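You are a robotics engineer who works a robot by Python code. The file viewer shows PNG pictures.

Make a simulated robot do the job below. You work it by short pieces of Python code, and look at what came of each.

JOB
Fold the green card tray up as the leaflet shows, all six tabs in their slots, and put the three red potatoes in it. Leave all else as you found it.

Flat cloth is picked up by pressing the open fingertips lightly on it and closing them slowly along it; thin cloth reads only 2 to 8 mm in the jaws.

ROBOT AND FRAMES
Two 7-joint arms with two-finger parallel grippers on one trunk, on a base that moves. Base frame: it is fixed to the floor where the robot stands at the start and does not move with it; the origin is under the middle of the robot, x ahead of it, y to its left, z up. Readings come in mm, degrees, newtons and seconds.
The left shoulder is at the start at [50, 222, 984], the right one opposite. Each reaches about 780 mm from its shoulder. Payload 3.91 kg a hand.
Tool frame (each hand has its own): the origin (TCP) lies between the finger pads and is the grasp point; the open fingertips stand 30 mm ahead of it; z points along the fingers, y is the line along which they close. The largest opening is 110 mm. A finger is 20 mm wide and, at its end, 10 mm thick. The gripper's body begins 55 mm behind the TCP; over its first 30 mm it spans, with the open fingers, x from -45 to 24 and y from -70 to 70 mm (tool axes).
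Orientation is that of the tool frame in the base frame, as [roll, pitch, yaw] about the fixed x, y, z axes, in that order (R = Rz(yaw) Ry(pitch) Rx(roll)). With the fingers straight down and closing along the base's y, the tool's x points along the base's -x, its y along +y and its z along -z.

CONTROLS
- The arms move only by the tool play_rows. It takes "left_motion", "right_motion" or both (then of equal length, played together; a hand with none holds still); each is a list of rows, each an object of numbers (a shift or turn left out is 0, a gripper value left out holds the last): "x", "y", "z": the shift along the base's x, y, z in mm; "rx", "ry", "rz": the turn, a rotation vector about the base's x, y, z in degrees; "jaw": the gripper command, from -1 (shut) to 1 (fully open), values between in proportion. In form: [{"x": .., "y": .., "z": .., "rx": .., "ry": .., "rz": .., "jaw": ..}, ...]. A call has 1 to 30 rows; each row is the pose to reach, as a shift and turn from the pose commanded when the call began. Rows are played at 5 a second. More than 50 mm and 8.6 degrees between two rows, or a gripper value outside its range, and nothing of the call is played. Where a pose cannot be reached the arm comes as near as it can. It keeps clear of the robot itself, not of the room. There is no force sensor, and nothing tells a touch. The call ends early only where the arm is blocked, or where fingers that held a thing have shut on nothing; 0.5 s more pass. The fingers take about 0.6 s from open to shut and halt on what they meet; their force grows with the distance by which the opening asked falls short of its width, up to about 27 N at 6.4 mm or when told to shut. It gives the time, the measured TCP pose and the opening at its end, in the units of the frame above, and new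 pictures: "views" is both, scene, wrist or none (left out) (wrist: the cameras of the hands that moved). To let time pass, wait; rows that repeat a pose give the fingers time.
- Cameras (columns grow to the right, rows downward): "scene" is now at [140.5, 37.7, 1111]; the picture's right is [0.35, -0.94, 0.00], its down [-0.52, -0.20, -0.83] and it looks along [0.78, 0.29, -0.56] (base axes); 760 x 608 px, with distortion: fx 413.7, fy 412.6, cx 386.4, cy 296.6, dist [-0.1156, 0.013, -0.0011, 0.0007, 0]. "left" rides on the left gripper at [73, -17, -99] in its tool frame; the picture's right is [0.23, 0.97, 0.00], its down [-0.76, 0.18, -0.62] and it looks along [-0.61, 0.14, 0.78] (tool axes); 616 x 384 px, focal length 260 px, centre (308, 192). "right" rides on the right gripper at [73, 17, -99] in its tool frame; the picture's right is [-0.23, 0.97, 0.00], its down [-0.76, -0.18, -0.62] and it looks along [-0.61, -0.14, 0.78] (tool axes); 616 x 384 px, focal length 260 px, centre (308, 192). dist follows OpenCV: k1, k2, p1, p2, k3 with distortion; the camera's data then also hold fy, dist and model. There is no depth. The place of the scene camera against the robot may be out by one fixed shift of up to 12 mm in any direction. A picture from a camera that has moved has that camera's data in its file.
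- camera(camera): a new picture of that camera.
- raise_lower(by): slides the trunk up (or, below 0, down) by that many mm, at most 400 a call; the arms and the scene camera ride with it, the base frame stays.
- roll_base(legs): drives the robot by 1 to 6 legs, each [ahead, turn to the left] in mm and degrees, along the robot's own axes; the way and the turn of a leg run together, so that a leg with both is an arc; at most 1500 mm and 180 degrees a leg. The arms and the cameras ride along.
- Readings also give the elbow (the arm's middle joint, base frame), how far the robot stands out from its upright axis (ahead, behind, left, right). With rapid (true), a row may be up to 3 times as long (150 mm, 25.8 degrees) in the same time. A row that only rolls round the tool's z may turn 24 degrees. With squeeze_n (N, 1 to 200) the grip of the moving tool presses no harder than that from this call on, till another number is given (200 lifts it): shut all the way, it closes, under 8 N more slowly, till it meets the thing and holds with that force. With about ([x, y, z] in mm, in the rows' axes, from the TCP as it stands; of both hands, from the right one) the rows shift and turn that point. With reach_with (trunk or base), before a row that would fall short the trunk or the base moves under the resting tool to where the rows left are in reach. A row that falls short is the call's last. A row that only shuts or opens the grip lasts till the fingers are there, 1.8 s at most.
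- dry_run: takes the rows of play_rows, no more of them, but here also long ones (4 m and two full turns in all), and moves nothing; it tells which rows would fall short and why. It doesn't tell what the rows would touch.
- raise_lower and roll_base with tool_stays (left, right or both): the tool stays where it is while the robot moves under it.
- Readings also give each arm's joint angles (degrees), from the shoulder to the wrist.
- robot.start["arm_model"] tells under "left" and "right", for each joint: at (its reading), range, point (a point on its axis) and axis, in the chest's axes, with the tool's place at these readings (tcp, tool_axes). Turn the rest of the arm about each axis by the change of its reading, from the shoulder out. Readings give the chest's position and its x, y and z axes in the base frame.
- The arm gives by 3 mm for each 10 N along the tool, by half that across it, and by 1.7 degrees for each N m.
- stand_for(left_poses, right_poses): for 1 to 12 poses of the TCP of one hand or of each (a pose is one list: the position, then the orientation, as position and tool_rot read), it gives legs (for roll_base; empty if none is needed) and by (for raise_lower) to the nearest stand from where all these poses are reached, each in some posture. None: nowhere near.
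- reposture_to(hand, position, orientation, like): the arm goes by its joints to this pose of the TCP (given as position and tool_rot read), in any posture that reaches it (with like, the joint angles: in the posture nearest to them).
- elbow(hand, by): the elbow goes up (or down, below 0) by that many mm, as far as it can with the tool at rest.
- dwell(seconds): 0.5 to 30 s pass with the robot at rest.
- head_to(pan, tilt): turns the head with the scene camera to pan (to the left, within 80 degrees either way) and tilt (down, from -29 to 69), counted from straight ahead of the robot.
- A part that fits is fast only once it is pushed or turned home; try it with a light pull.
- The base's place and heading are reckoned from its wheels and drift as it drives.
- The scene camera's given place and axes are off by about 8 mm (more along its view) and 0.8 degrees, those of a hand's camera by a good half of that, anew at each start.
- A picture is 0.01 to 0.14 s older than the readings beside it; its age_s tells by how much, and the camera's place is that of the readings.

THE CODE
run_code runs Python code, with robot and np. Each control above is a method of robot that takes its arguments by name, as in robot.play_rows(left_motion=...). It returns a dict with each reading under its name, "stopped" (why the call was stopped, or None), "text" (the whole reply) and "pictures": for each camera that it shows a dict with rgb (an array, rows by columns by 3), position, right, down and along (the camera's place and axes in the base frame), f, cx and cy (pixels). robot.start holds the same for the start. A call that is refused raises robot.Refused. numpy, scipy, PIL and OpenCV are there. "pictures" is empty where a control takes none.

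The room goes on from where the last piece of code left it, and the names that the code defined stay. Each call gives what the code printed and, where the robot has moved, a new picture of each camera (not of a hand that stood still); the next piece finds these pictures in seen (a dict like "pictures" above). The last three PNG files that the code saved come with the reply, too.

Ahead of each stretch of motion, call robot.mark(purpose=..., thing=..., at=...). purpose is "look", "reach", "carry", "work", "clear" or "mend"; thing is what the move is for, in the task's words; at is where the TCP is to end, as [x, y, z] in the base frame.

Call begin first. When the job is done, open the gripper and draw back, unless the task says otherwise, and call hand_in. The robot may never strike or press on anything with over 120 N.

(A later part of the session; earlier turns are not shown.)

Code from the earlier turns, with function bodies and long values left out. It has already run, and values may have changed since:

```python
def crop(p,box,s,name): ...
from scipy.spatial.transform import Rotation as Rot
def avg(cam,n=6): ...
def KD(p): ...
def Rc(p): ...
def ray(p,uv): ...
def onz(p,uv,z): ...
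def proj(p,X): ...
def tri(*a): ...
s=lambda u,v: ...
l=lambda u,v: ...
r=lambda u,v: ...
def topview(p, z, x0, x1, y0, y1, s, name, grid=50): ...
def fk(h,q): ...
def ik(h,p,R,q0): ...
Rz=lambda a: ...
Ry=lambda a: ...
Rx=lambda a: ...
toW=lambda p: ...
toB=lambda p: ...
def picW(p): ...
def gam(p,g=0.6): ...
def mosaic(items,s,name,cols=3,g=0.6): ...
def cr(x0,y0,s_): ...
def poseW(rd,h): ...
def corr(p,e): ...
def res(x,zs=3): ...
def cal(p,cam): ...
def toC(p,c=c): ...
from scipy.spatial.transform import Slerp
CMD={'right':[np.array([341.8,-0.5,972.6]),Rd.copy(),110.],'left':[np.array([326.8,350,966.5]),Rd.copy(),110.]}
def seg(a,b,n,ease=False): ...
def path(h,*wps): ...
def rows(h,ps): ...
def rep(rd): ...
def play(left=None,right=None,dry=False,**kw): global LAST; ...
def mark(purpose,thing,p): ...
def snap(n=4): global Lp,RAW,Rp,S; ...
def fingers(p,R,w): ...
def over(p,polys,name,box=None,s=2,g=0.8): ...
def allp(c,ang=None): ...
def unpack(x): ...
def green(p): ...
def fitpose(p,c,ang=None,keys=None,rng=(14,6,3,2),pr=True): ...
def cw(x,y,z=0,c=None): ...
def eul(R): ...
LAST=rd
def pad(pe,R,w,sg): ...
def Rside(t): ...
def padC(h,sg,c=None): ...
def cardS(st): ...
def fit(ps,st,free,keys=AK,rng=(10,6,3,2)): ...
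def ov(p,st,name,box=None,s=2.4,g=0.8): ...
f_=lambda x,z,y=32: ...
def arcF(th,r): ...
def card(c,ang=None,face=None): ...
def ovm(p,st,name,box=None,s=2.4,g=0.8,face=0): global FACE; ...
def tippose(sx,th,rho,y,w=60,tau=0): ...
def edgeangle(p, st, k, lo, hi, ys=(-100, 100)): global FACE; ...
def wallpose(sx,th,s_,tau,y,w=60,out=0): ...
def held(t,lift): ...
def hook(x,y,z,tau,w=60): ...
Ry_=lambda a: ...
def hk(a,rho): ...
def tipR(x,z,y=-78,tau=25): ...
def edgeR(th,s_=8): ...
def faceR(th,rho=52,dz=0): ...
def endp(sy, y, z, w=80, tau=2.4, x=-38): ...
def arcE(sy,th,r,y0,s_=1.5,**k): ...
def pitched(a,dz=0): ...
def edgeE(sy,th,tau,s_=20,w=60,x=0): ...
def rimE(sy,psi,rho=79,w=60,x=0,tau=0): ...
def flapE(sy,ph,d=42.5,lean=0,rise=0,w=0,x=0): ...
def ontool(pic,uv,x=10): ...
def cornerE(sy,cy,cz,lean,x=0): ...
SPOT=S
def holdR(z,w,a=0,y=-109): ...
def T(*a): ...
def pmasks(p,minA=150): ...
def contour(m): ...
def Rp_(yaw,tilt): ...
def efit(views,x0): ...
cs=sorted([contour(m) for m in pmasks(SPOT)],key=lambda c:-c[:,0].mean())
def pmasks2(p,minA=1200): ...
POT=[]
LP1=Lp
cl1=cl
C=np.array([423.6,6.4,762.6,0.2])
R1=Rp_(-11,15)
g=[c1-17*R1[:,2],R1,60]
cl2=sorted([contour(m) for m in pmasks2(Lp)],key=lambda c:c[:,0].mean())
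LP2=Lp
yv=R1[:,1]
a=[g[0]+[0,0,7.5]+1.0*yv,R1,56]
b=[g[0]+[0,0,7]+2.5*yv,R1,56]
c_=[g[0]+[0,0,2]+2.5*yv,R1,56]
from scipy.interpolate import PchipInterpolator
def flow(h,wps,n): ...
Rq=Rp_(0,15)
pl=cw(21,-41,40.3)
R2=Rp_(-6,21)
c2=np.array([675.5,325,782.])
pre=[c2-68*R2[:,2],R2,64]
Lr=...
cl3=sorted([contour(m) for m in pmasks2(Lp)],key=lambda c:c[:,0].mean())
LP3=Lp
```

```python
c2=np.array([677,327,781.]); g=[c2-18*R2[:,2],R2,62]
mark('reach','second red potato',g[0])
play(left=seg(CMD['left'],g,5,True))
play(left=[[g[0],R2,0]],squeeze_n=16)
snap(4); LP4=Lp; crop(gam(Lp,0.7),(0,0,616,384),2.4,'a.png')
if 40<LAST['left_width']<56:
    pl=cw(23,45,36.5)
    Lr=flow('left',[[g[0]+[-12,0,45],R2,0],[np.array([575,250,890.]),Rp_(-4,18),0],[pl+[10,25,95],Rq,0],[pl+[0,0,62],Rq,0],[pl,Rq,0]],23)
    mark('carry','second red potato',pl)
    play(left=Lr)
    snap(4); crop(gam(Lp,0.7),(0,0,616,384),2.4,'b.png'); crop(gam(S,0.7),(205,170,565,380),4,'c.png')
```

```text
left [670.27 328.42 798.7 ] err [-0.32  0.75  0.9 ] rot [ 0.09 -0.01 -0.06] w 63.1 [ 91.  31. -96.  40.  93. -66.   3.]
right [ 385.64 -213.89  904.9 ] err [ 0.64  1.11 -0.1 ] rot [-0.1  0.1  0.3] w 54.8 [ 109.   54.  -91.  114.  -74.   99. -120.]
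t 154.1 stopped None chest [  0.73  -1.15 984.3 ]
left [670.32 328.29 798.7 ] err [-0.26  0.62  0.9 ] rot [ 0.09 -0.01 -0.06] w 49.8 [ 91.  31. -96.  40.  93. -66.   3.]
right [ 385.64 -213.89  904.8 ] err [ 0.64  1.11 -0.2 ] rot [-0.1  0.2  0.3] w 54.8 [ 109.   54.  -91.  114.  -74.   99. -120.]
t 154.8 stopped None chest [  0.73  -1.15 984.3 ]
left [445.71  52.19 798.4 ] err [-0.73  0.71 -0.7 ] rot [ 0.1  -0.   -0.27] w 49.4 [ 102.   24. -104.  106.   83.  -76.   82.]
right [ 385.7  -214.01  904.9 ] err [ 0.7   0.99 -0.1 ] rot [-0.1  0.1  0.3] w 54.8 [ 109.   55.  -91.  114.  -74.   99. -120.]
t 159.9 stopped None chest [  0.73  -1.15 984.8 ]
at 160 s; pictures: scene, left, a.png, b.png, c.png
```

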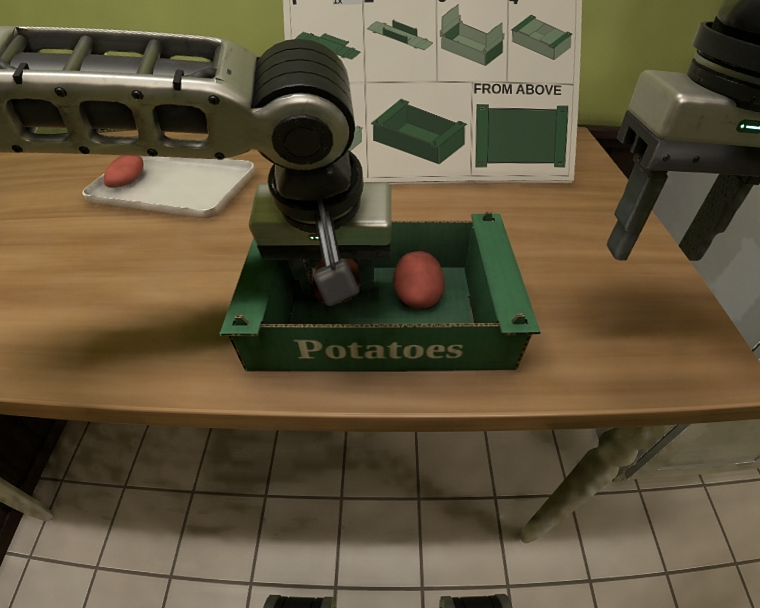

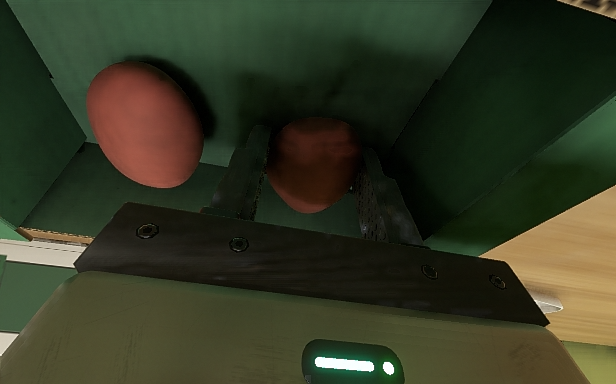

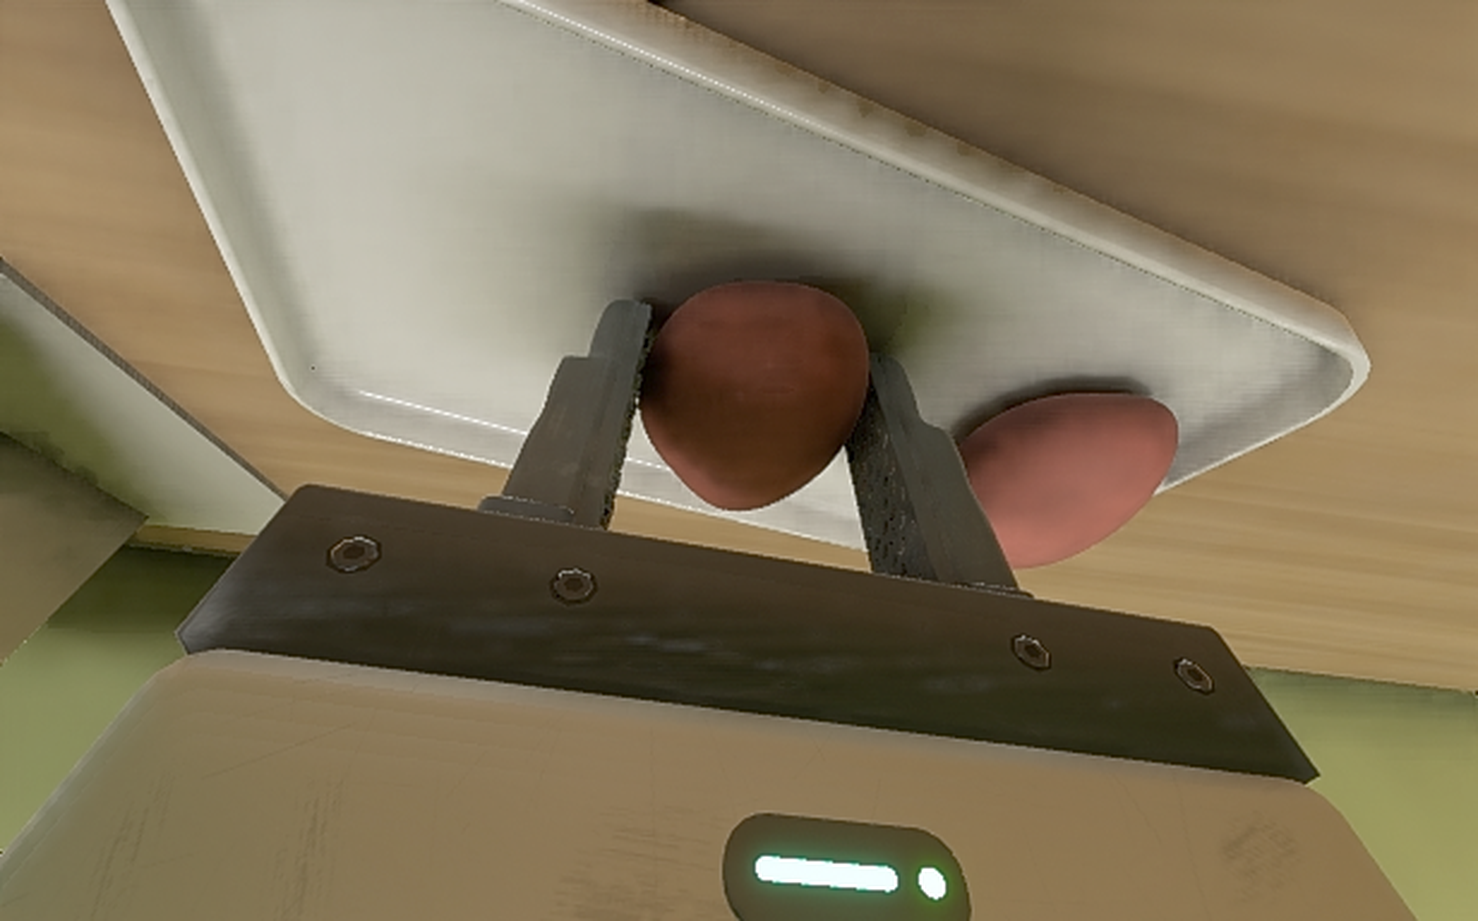

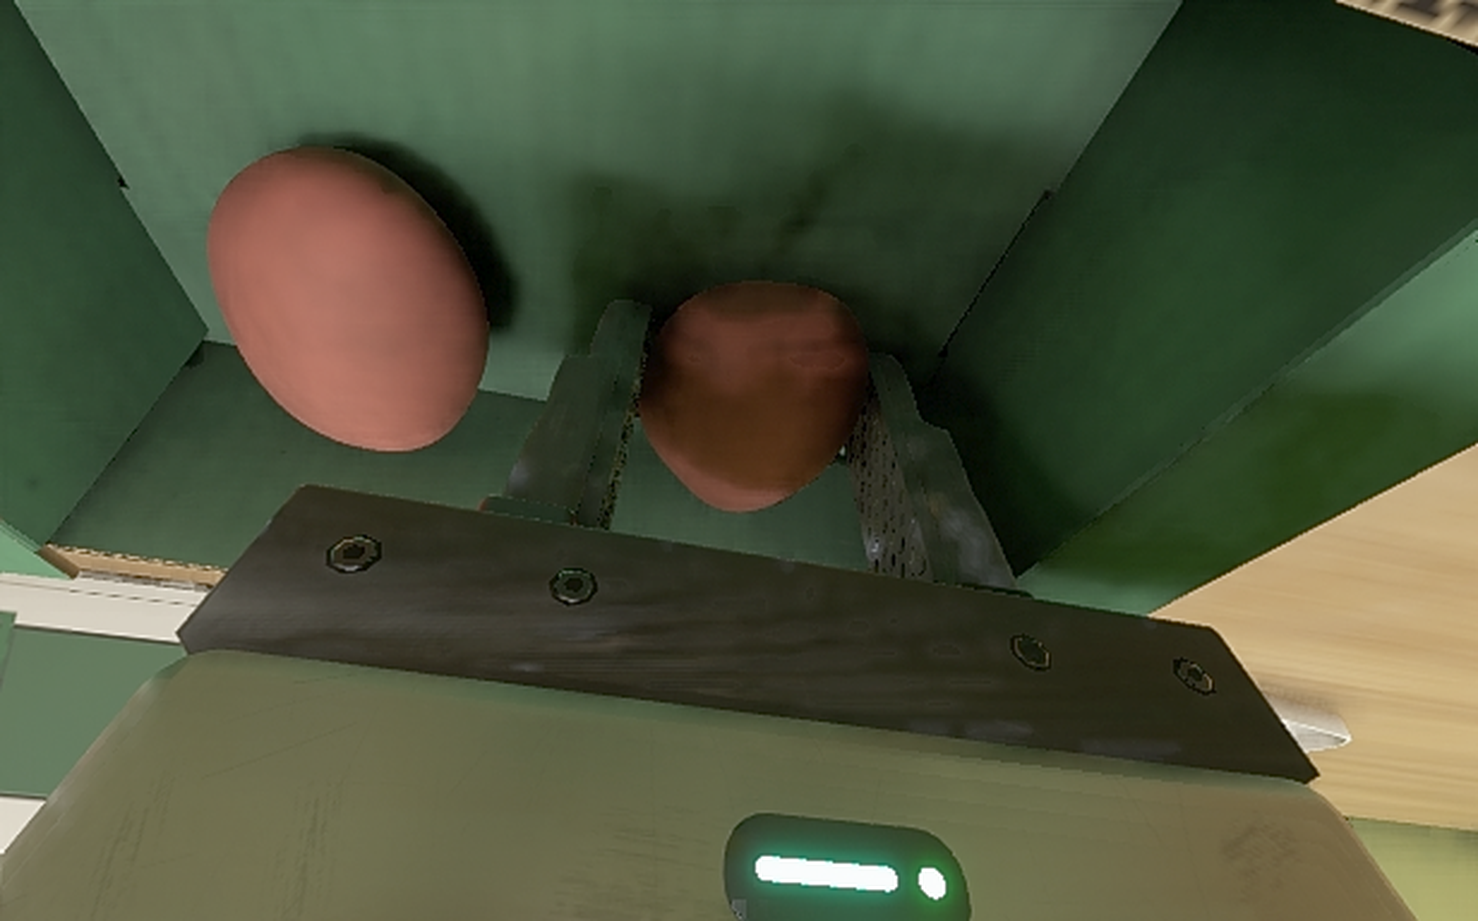

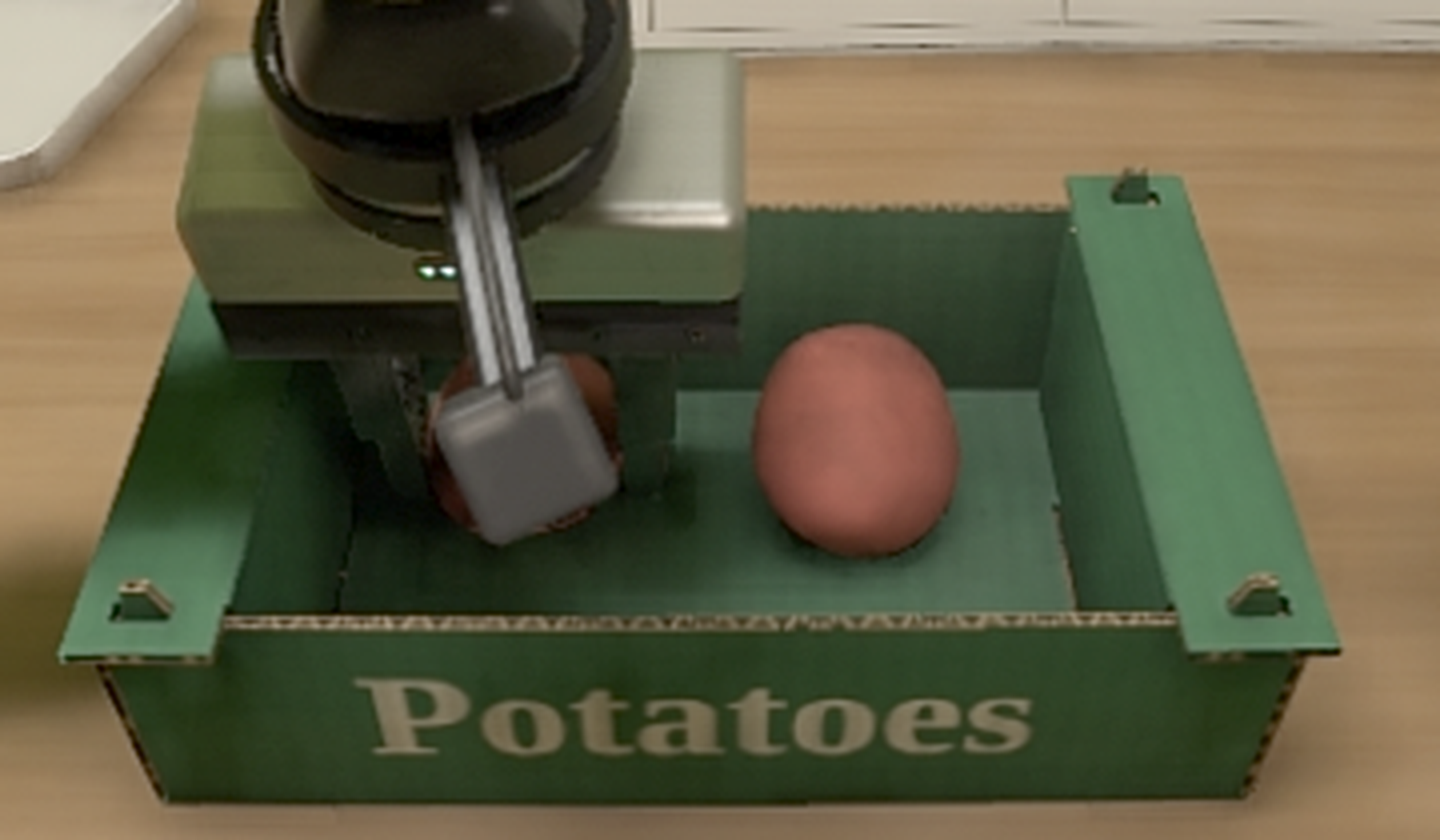

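```python
R3=Rp_(-11,35); c3=np.array([705,409,779.])
g3=[c3-20*R3[:,2]-9*R3[:,1],R3,62]
pre=[c3-20*R3[:,2]+[-14,3,52],R3,64]
Lr=flow('left',[[pl+[0,0,55],Rq,58],[pl+[12,22,95],Rp_(-1,17),59],[np.array([570,270,895.]),Rp_(-6,27),64],[pre[0]+[-20,-12,25],R3,64],pre],19)
for r_ in Lr: r_[2]=max(r_[2],58)
rd=robot.dry_run(left_motion=rows('left',Lr+[[g3[0]+9*R3[:,1]+[0,0,12],R3,64],g3])); print(rd['text'])
if 'every row' in rd['text']:
    mark('clear','second red potato',pl+[0,0,90])
    play(left=[[pl,Rq,58]])
    mark('reach','third red potato',g3[0])
    play(left=Lr)
    snap(4); crop(gam(Lp,0.7),(0,0,616,384),2.4,'b.png')
    cl5=sorted([contour(m) for m in pmasks2(Lp)],key=lambda c:c[:,0].mean()); LP5=Lp
    print([c.mean(0) for c in cl5])
    if len(cl5)==1: print(*efit([(LP2,cl2[2]),(LP1,cl1[2]),(LP5,cl5[0])],POT[2]))
    topview(Lp,774,600,800,300,500,5,'c.png',20)
```

```text
every row is in reach
left [446.19  52.32 798.1 ] err [-0.25  0.84 -1.  ] rot [ 0.  -0.2  0.2] w 57.5 [ 102.   24. -104.  106.   83.  -76.   83.]
right [ 385.64 -213.89  904.9 ] err [ 0.64  1.11 -0.1 ] rot [-0.1  0.2  0.3] w 54.8 [ 109.   54.  -91.  114.  -74.   99. -120.]
t 160.4 stopped None chest [  0.73  -1.15 984.8 ]
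left [678.56 414.84 848.8 ] err [-1.18  0.65  1.42] rot [-0.14  0.13  0.09] w 63.6 [ 92.  41. -91.  39. 100. -58. -16.]
right [ 385.61 -213.98  904.9 ] err [ 0.61  1.02 -0.1 ] rot [-0.1  0.1  0.3] w 54.8 [ 109.   54.  -91.  114.  -74.   99. -120.]
t 164.7 stopped None chest [  0.6  -1.2 984.7]
[array([321.11,  92.99])]
[707.65 409.11 776.58  37.8   25.02  17.82 -12.48] 0.7581428240395752
at 165 s; pictures: scene, left, b.png, c.png
```

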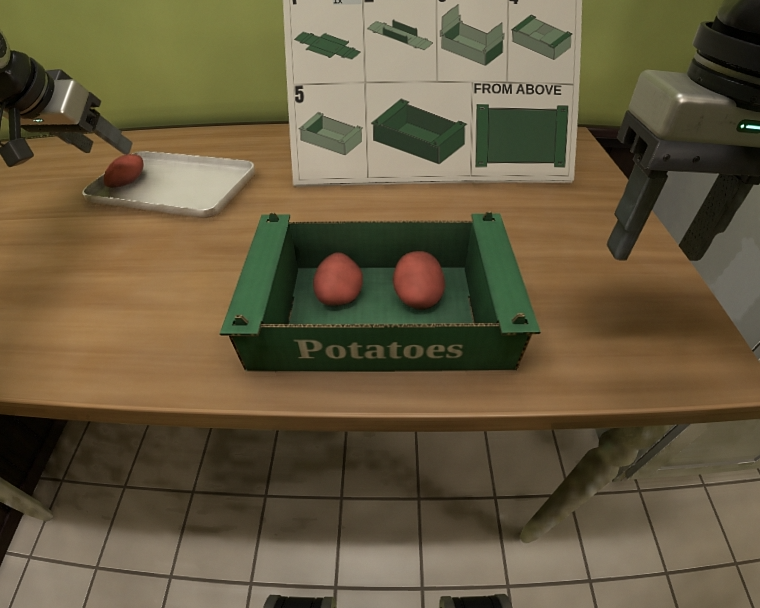

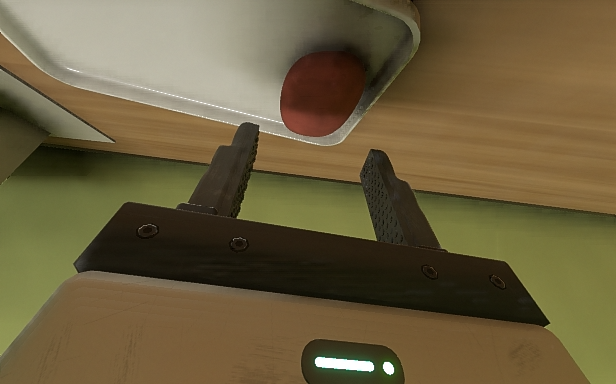

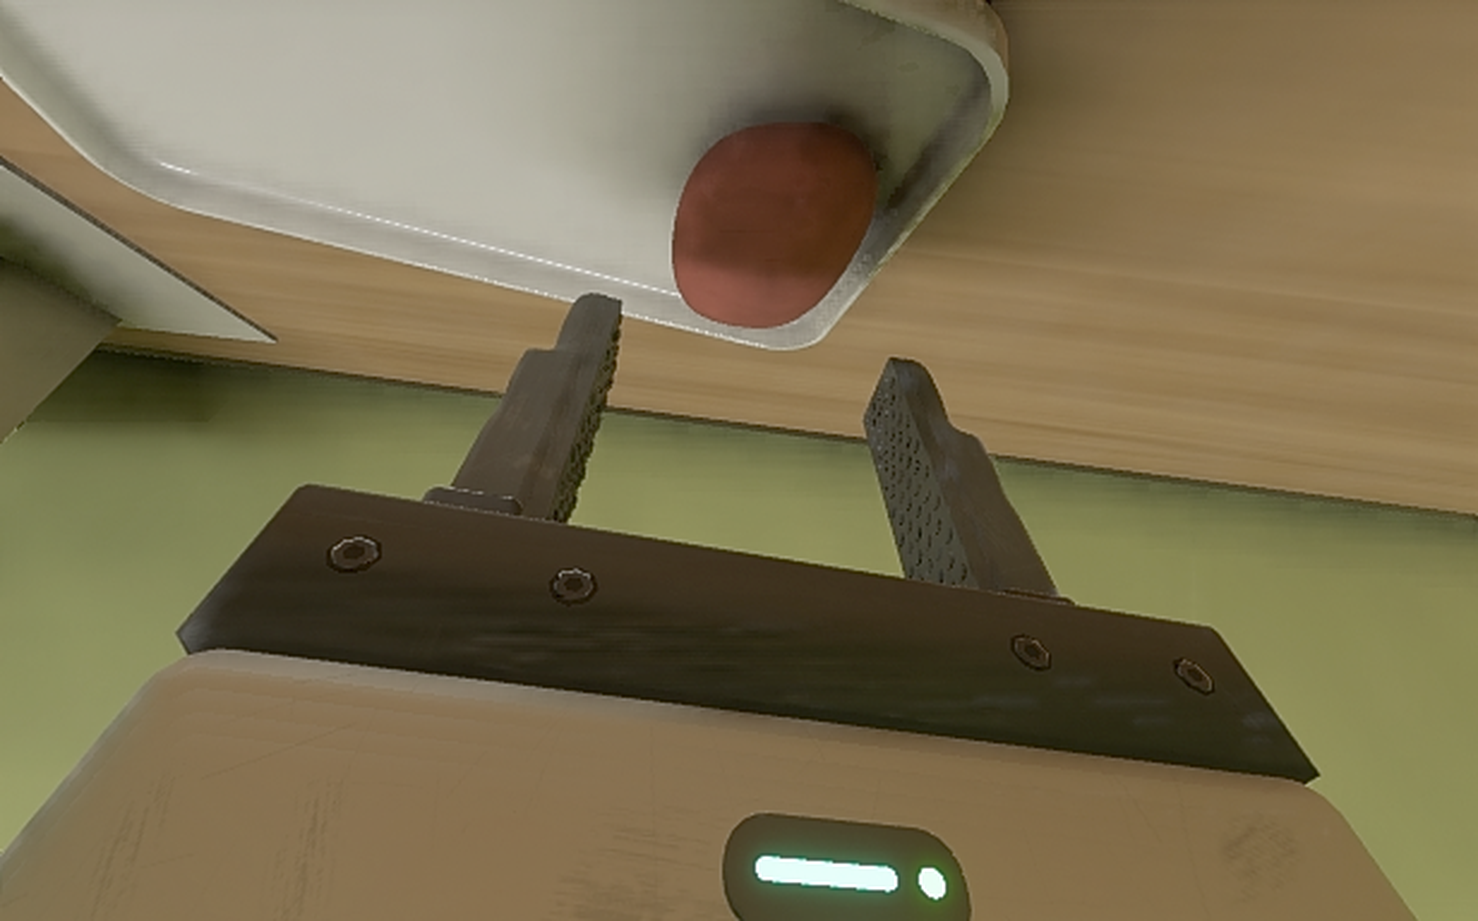

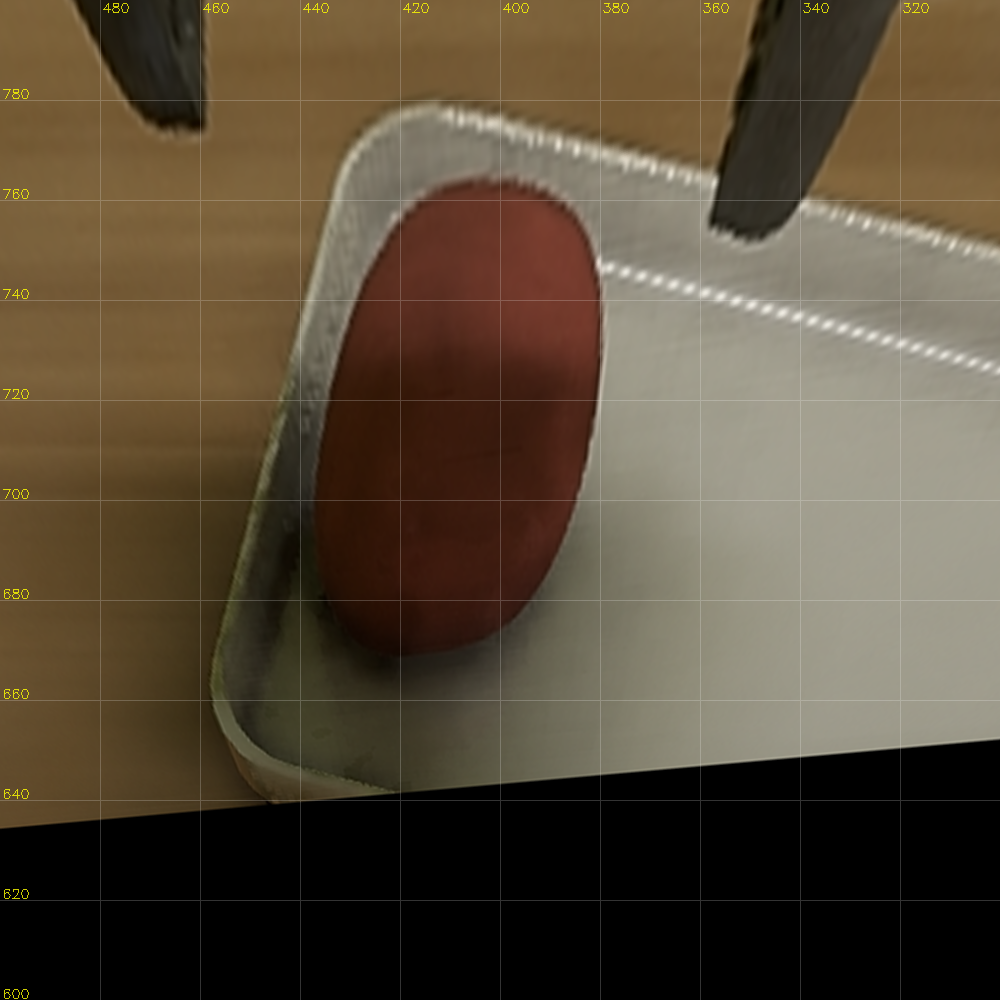

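```python
c3=np.array([706,409,779.]); b0=c3-20*R3[:,2]; yv=R3[:,1]
a=[b0+[0,0,11]+1*yv,R3,64]; b=[b0+[0,0,10.5]-14*yv,R3,60]; g=[b0+[0,0,0.5]-14*yv,R3,60]
Lr=seg(CMD['left'],a,4,True)+seg(a,b,3)+seg(b,g,3)
rd=robot.dry_run(left_motion=rows('left',Lr)); print(rd['text'])
if 'every row' in rd['text']:
    mark('reach','third red potato',g[0])
    play(left=Lr)
    play(left=[[g[0],R3,0]],squeeze_n=16)
    snap(4); crop(gam(Lp,0.7),(0,0,616,384),2.4,'b.png')
    for m in pmasks(S,600):
        c=contour(m); print(toC(onz(S,c.mean(0),783.5),C))
```

```text
every row is in reach
left [691.03 397.42 795.3 ] err [-1.04 -0.02 -0.58] rot [-0.06  0.11  0.14] w 60.8 [ 86.  37. -89.  35.  99. -53. -17.]
right [ 385.7  -214.01  904.8 ] err [ 0.7   0.99 -0.2 ] rot [-0.1  0.2  0.3] w 54.8 [ 109.   54.  -91.  114.  -74.   99. -120.]
t 167.0 stopped None chest [  0.73  -1.15 984.7 ]
left [690.88 397.59 795.2 ] err [-1.19  0.14 -0.68] rot [-0.06  0.11  0.14] w 51.0 [ 86.  37. -89.  35.  99. -53. -17.]
right [ 385.64 -213.89  904.9 ] err [ 0.64  1.11 -0.1 ] rot [-0.1  0.2  0.3] w 54.8 [ 109.   54.  -91.  114.  -74.   99. -120.]
t 167.7 stopped None chest [  0.73  -1.15 984.7 ]
[25.37 44.7  20.9 ]
[ 26.92 -39.18  20.9 ]
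at 168 s; pictures: scene, left, b.png
```

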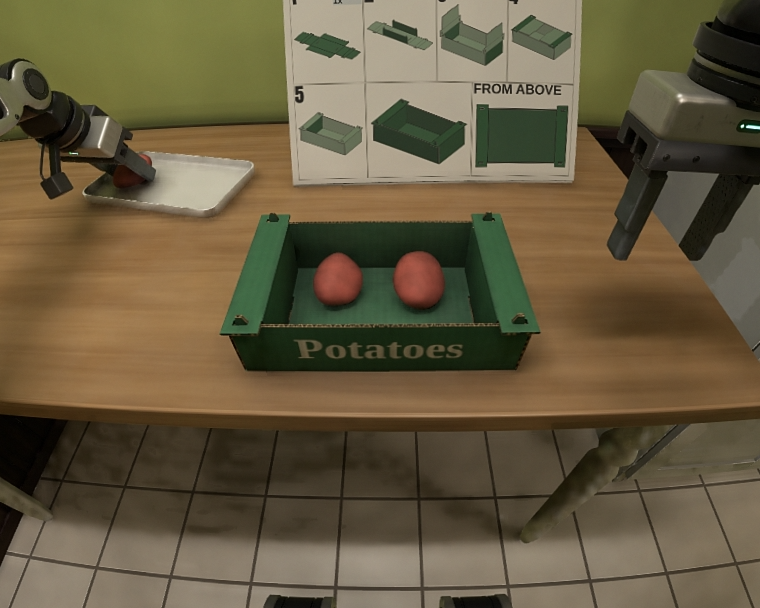

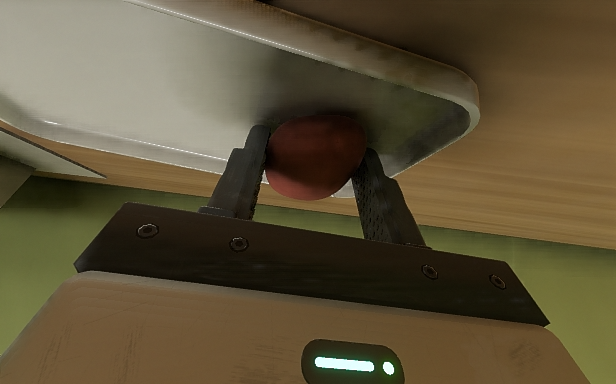

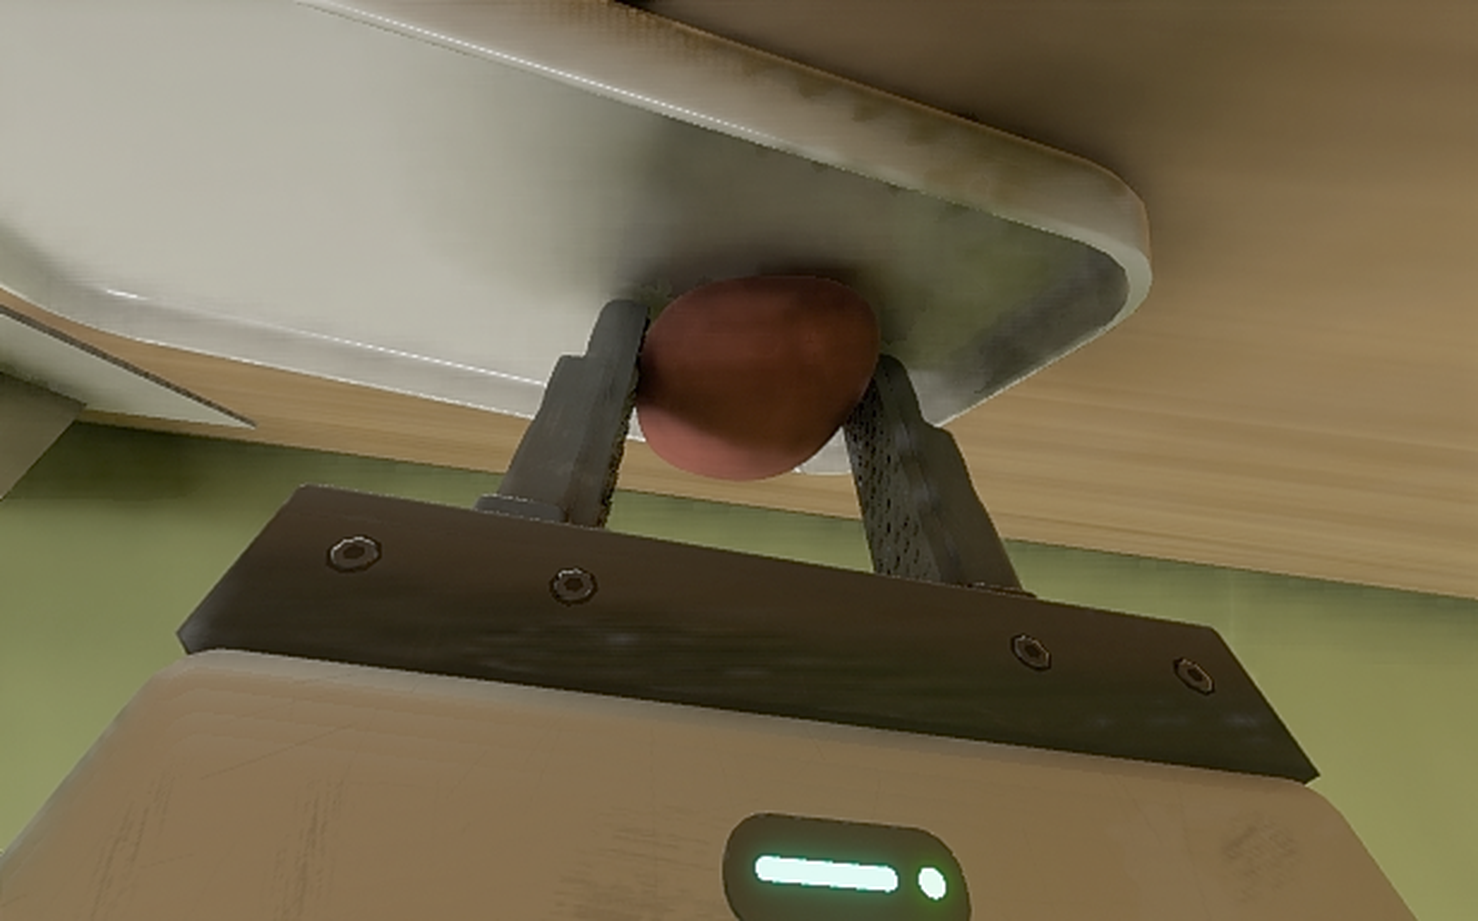

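```python
Rq3=Rp_(0,22); pl=cw(-34,3,37.5)
Lr=flow('left',[[g[0]+[-10,-3,45],R3,0],[np.array([570,260,893.]),Rp_(-6,28),0],[pl+[12,25,95],Rq3,0],[pl+[1,0,62],Rq3,0],[pl,Rq3,0]],26)
rd=robot.dry_run(left_motion=rows('left',Lr)); print(rd['text'])
if 'every row' in rd['text']:
    mark('carry','third red potato',pl)
    play(left=Lr)
    snap(4); crop(gam(Lp,0.7),(0,0,616,384),2.4,'b.png'); crop(gam(S,0.7),(205,170,565,400),4,'c.png')
```

```text
every row is in reach
left [389.2    9.71 799.7 ] err [-0.39  0.42 -0.4 ] rot [-0.09  0.   -0.24] w 51.0 [ 104.   16. -105.  116.   76.  -78.  102.]
right [ 385.74 -213.92  904.8 ] err [ 0.74  1.08 -0.2 ] rot [-0.1  0.2  0.3] w 54.8 [ 109.   54.  -91.  114.  -74.   99. -120.]
t 173.4 stopped None chest [  0.73  -1.15 984.6 ]
at 173 s; pictures: scene, left, b.png, c.png
```

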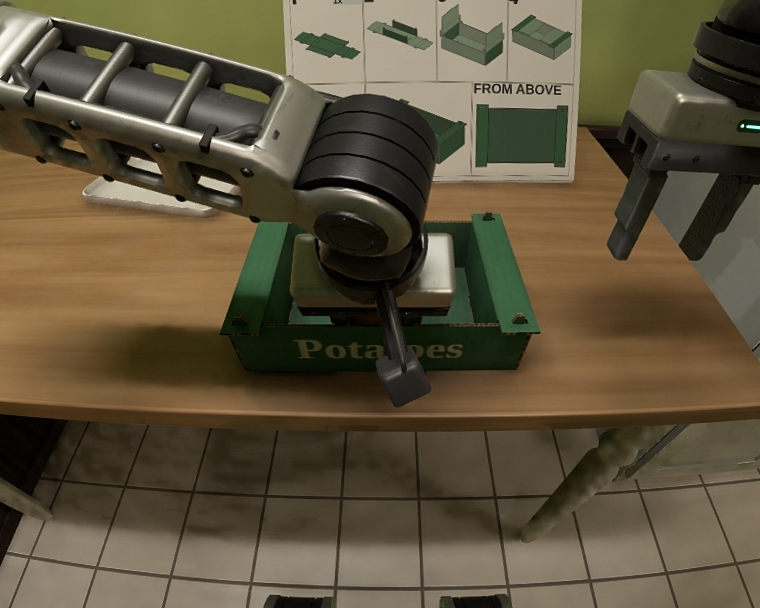

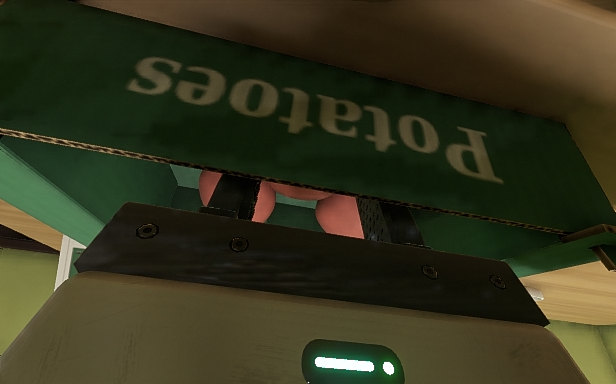

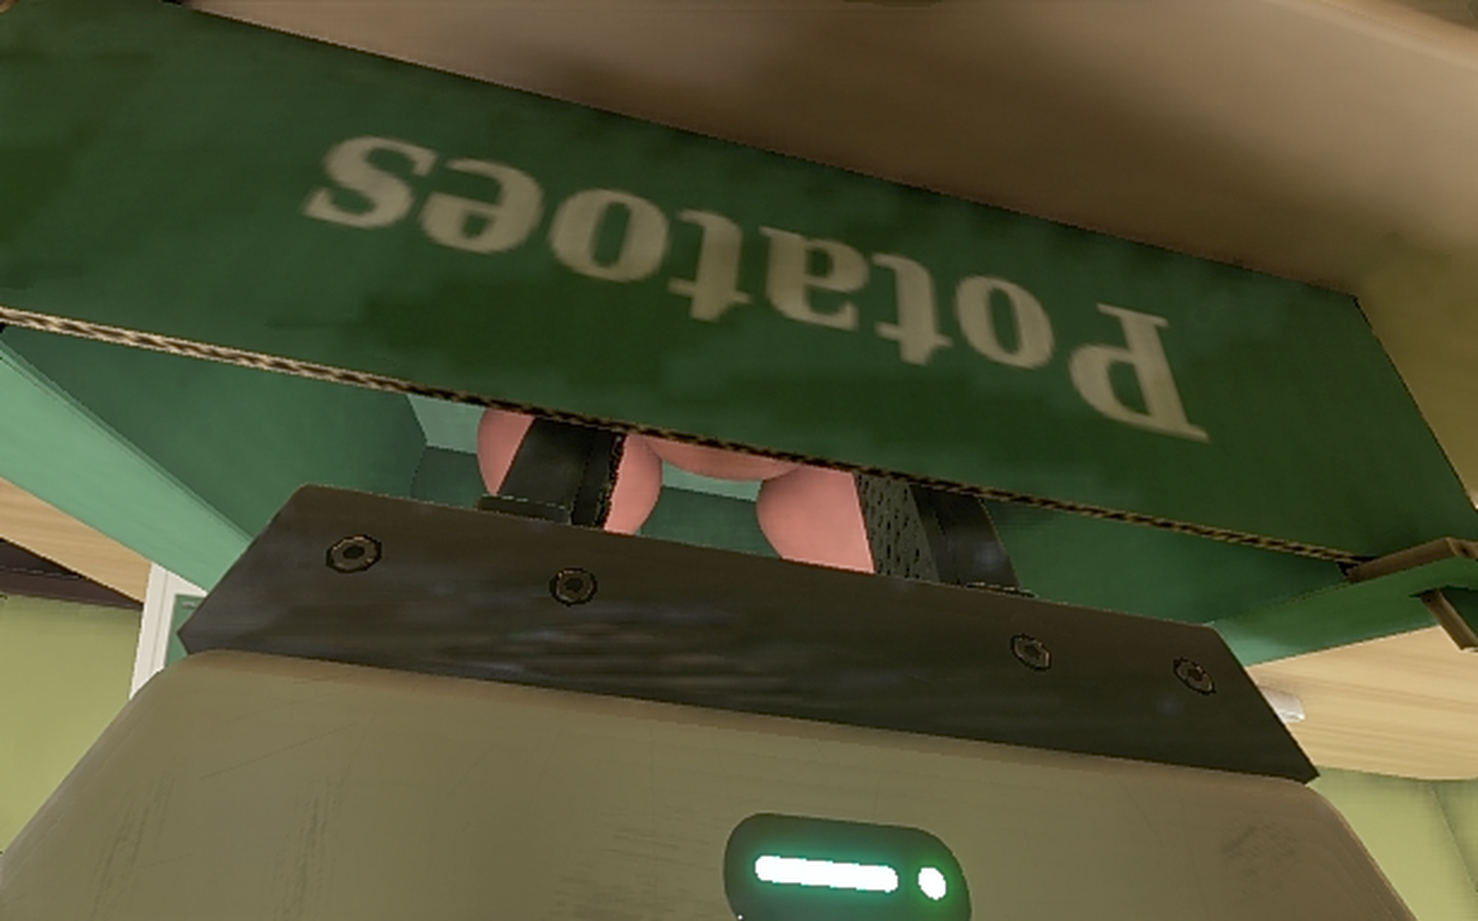

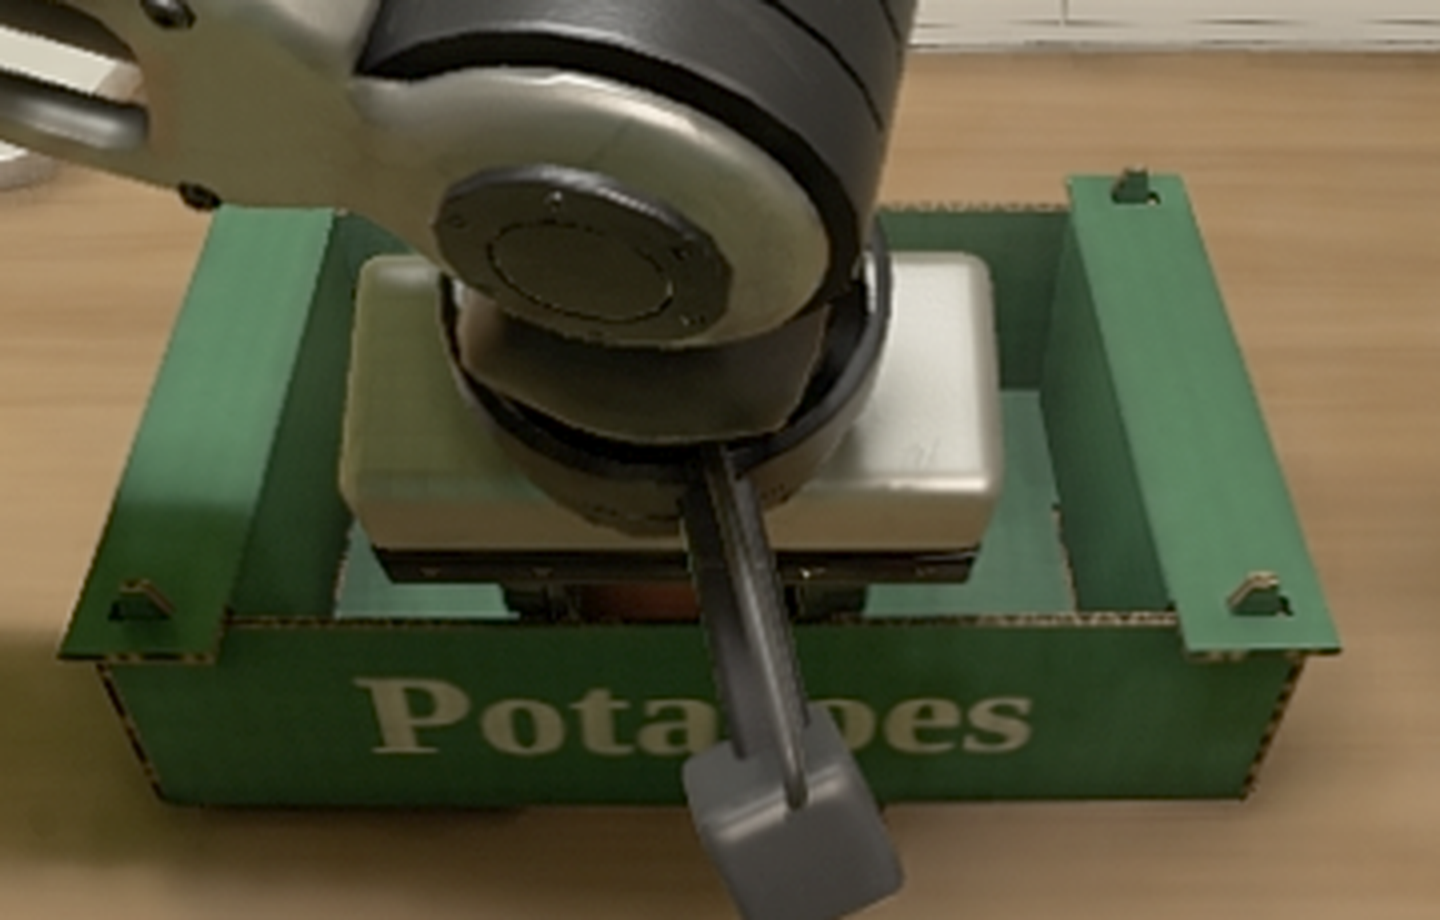

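```python
end=[np.array([395,225,915.]),Rp_(0,5),75]
mark('clear','third red potato',end[0])
play(left=[[pl,Rq3,66]])
Lr=flow('left',[[pl+[0,0,55],Rq3,66],[pl+[0,25,100],Rp_(0,19),68],end],14)
play(left=Lr)
snap(8); crop(gam(S,0.7),(205,190,565,380),4,'c.png')
crop(gam(S,0.55),(215,260,315,350),10,'a.png'); crop(gam(S,0.55),(450,260,550,350),10,'b.png')
```

```text
left [389.2    9.71 799.5 ] err [-0.39  0.42 -0.6 ] rot [-0.09  0.   -0.24] w 65.9 [ 104.   16. -105.  116.   75.  -78.  102.]
right [ 385.64 -213.89  904.8 ] err [ 0.64  1.11 -0.2 ] rot [-0.1  0.2  0.3] w 54.8 [ 109.   54.  -91.  114.  -74.   99. -120.]
t 173.9 stopped None chest [  0.73  -1.15 984.6 ]
left [396.08 226.18 914.9 ] err [ 1.08  1.18 -0.1 ] rot [-0.1   0.1  -0.11] w 75.0 [113.  56. -94. 114. 104. -96.  58.]
right [ 385.7  -214.01  904.8 ] err [ 0.7   0.99 -0.2 ] rot [-0.   0.2  0.3] w 54.8 [ 109.   54.  -90.  114.  -74.   99. -120.]
t 177.3 stopped None chest [  0.69  -1.24 984.2 ]
at 177 s; pictures: scene, left, c.png, a.png, b.png
```

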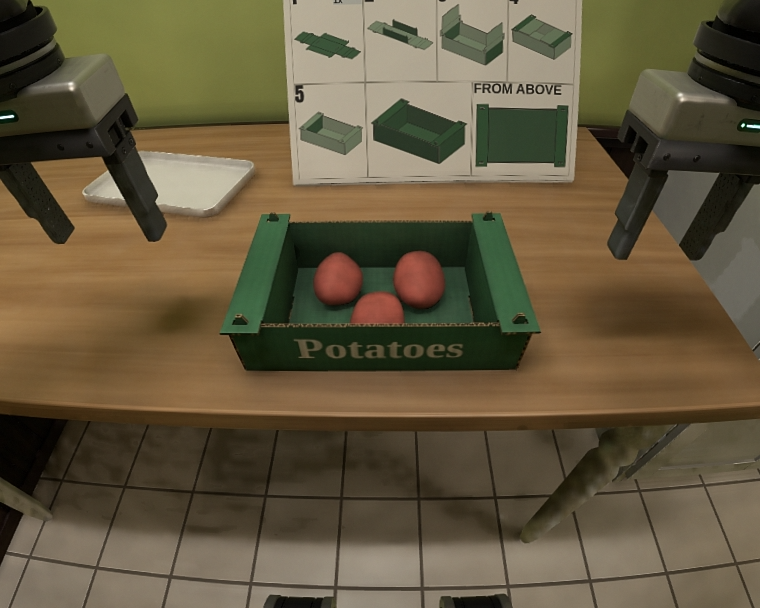

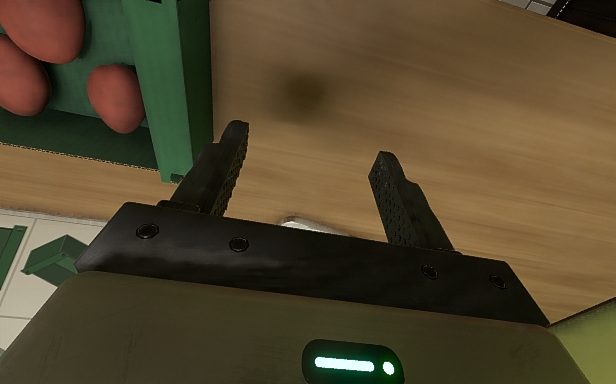

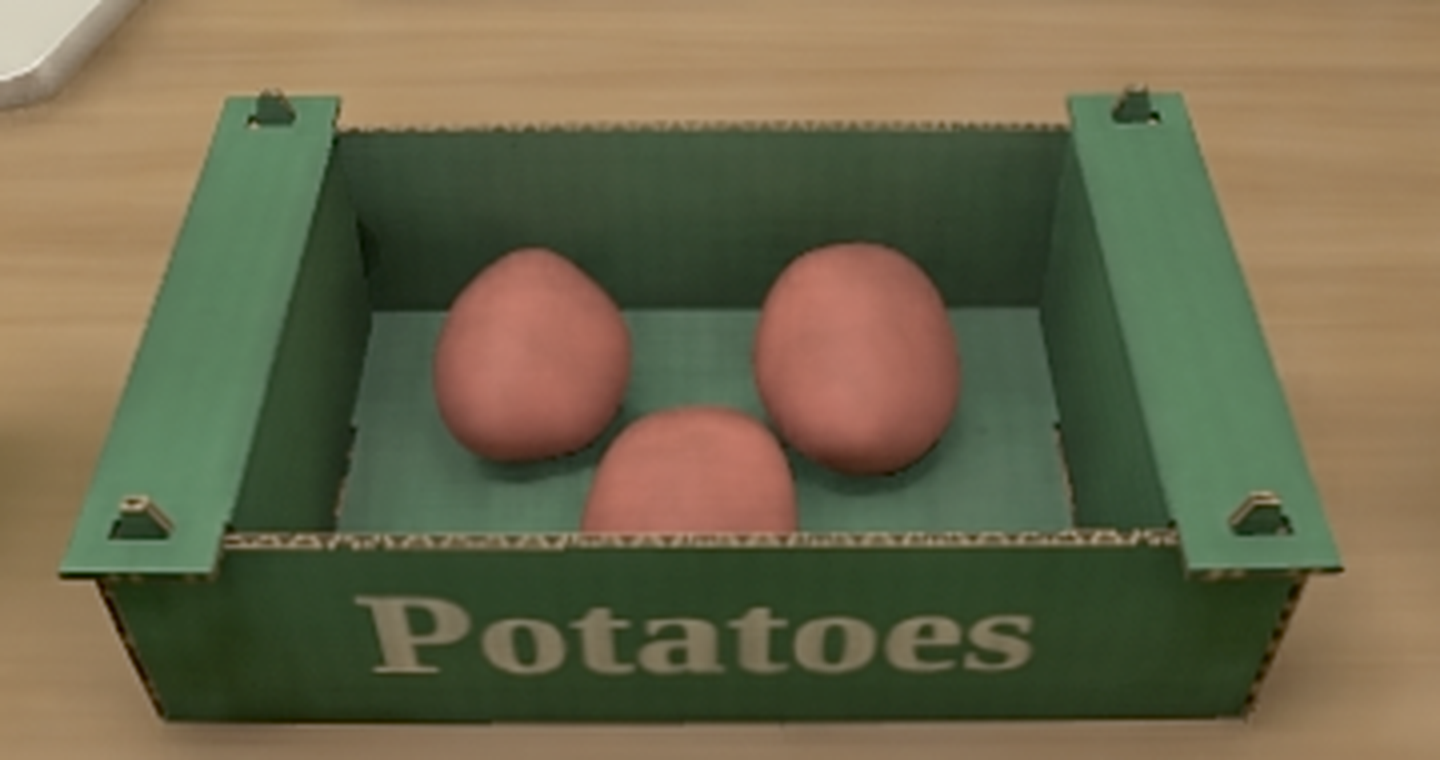

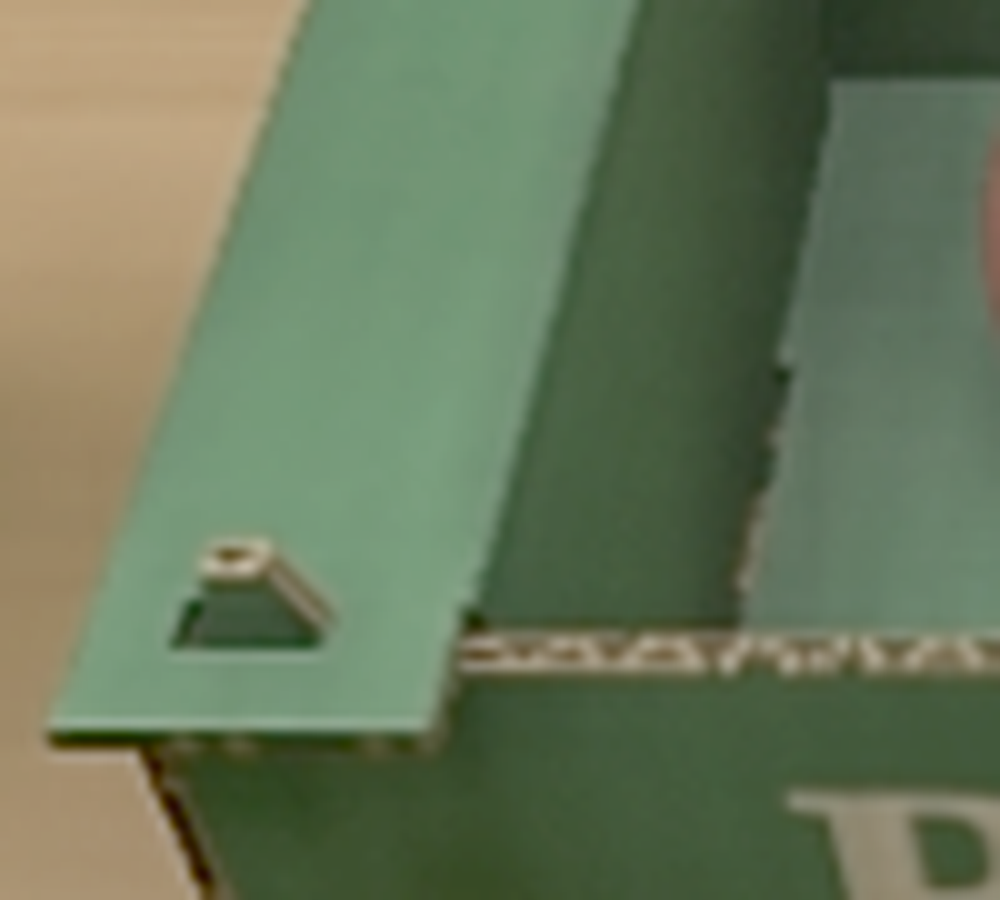

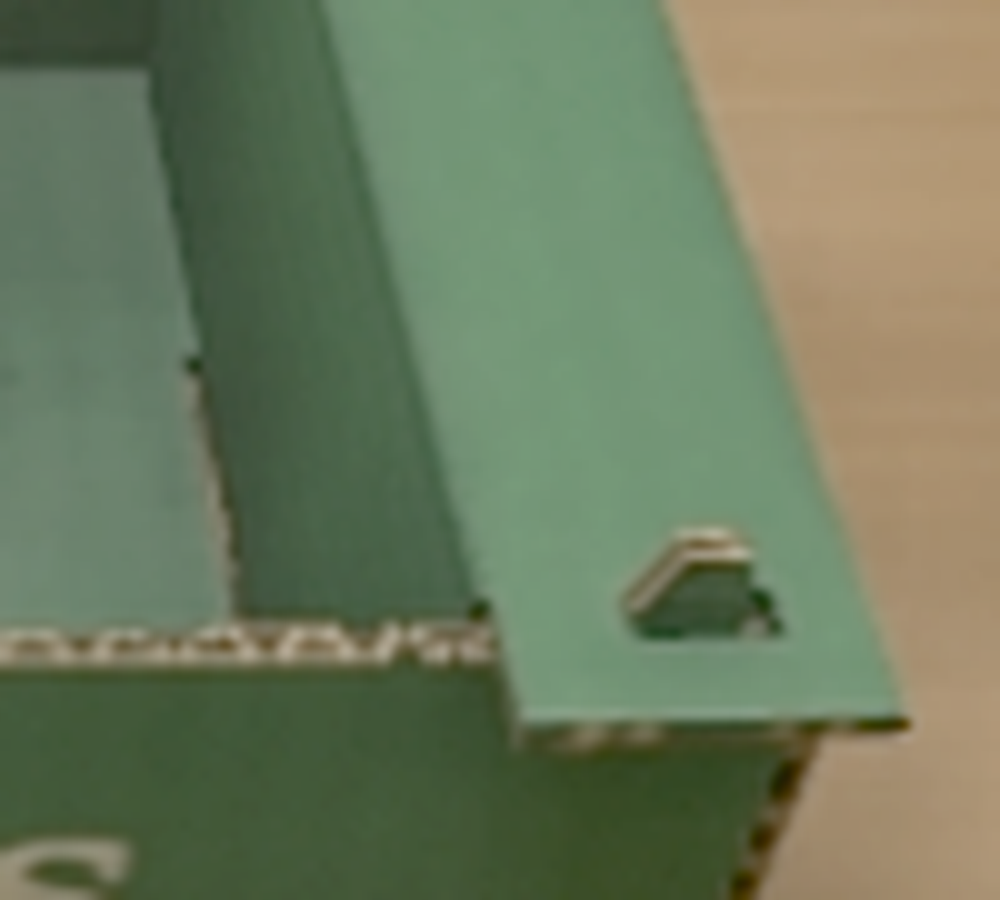

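Request:
hand_in()

```text
Handed in.
```

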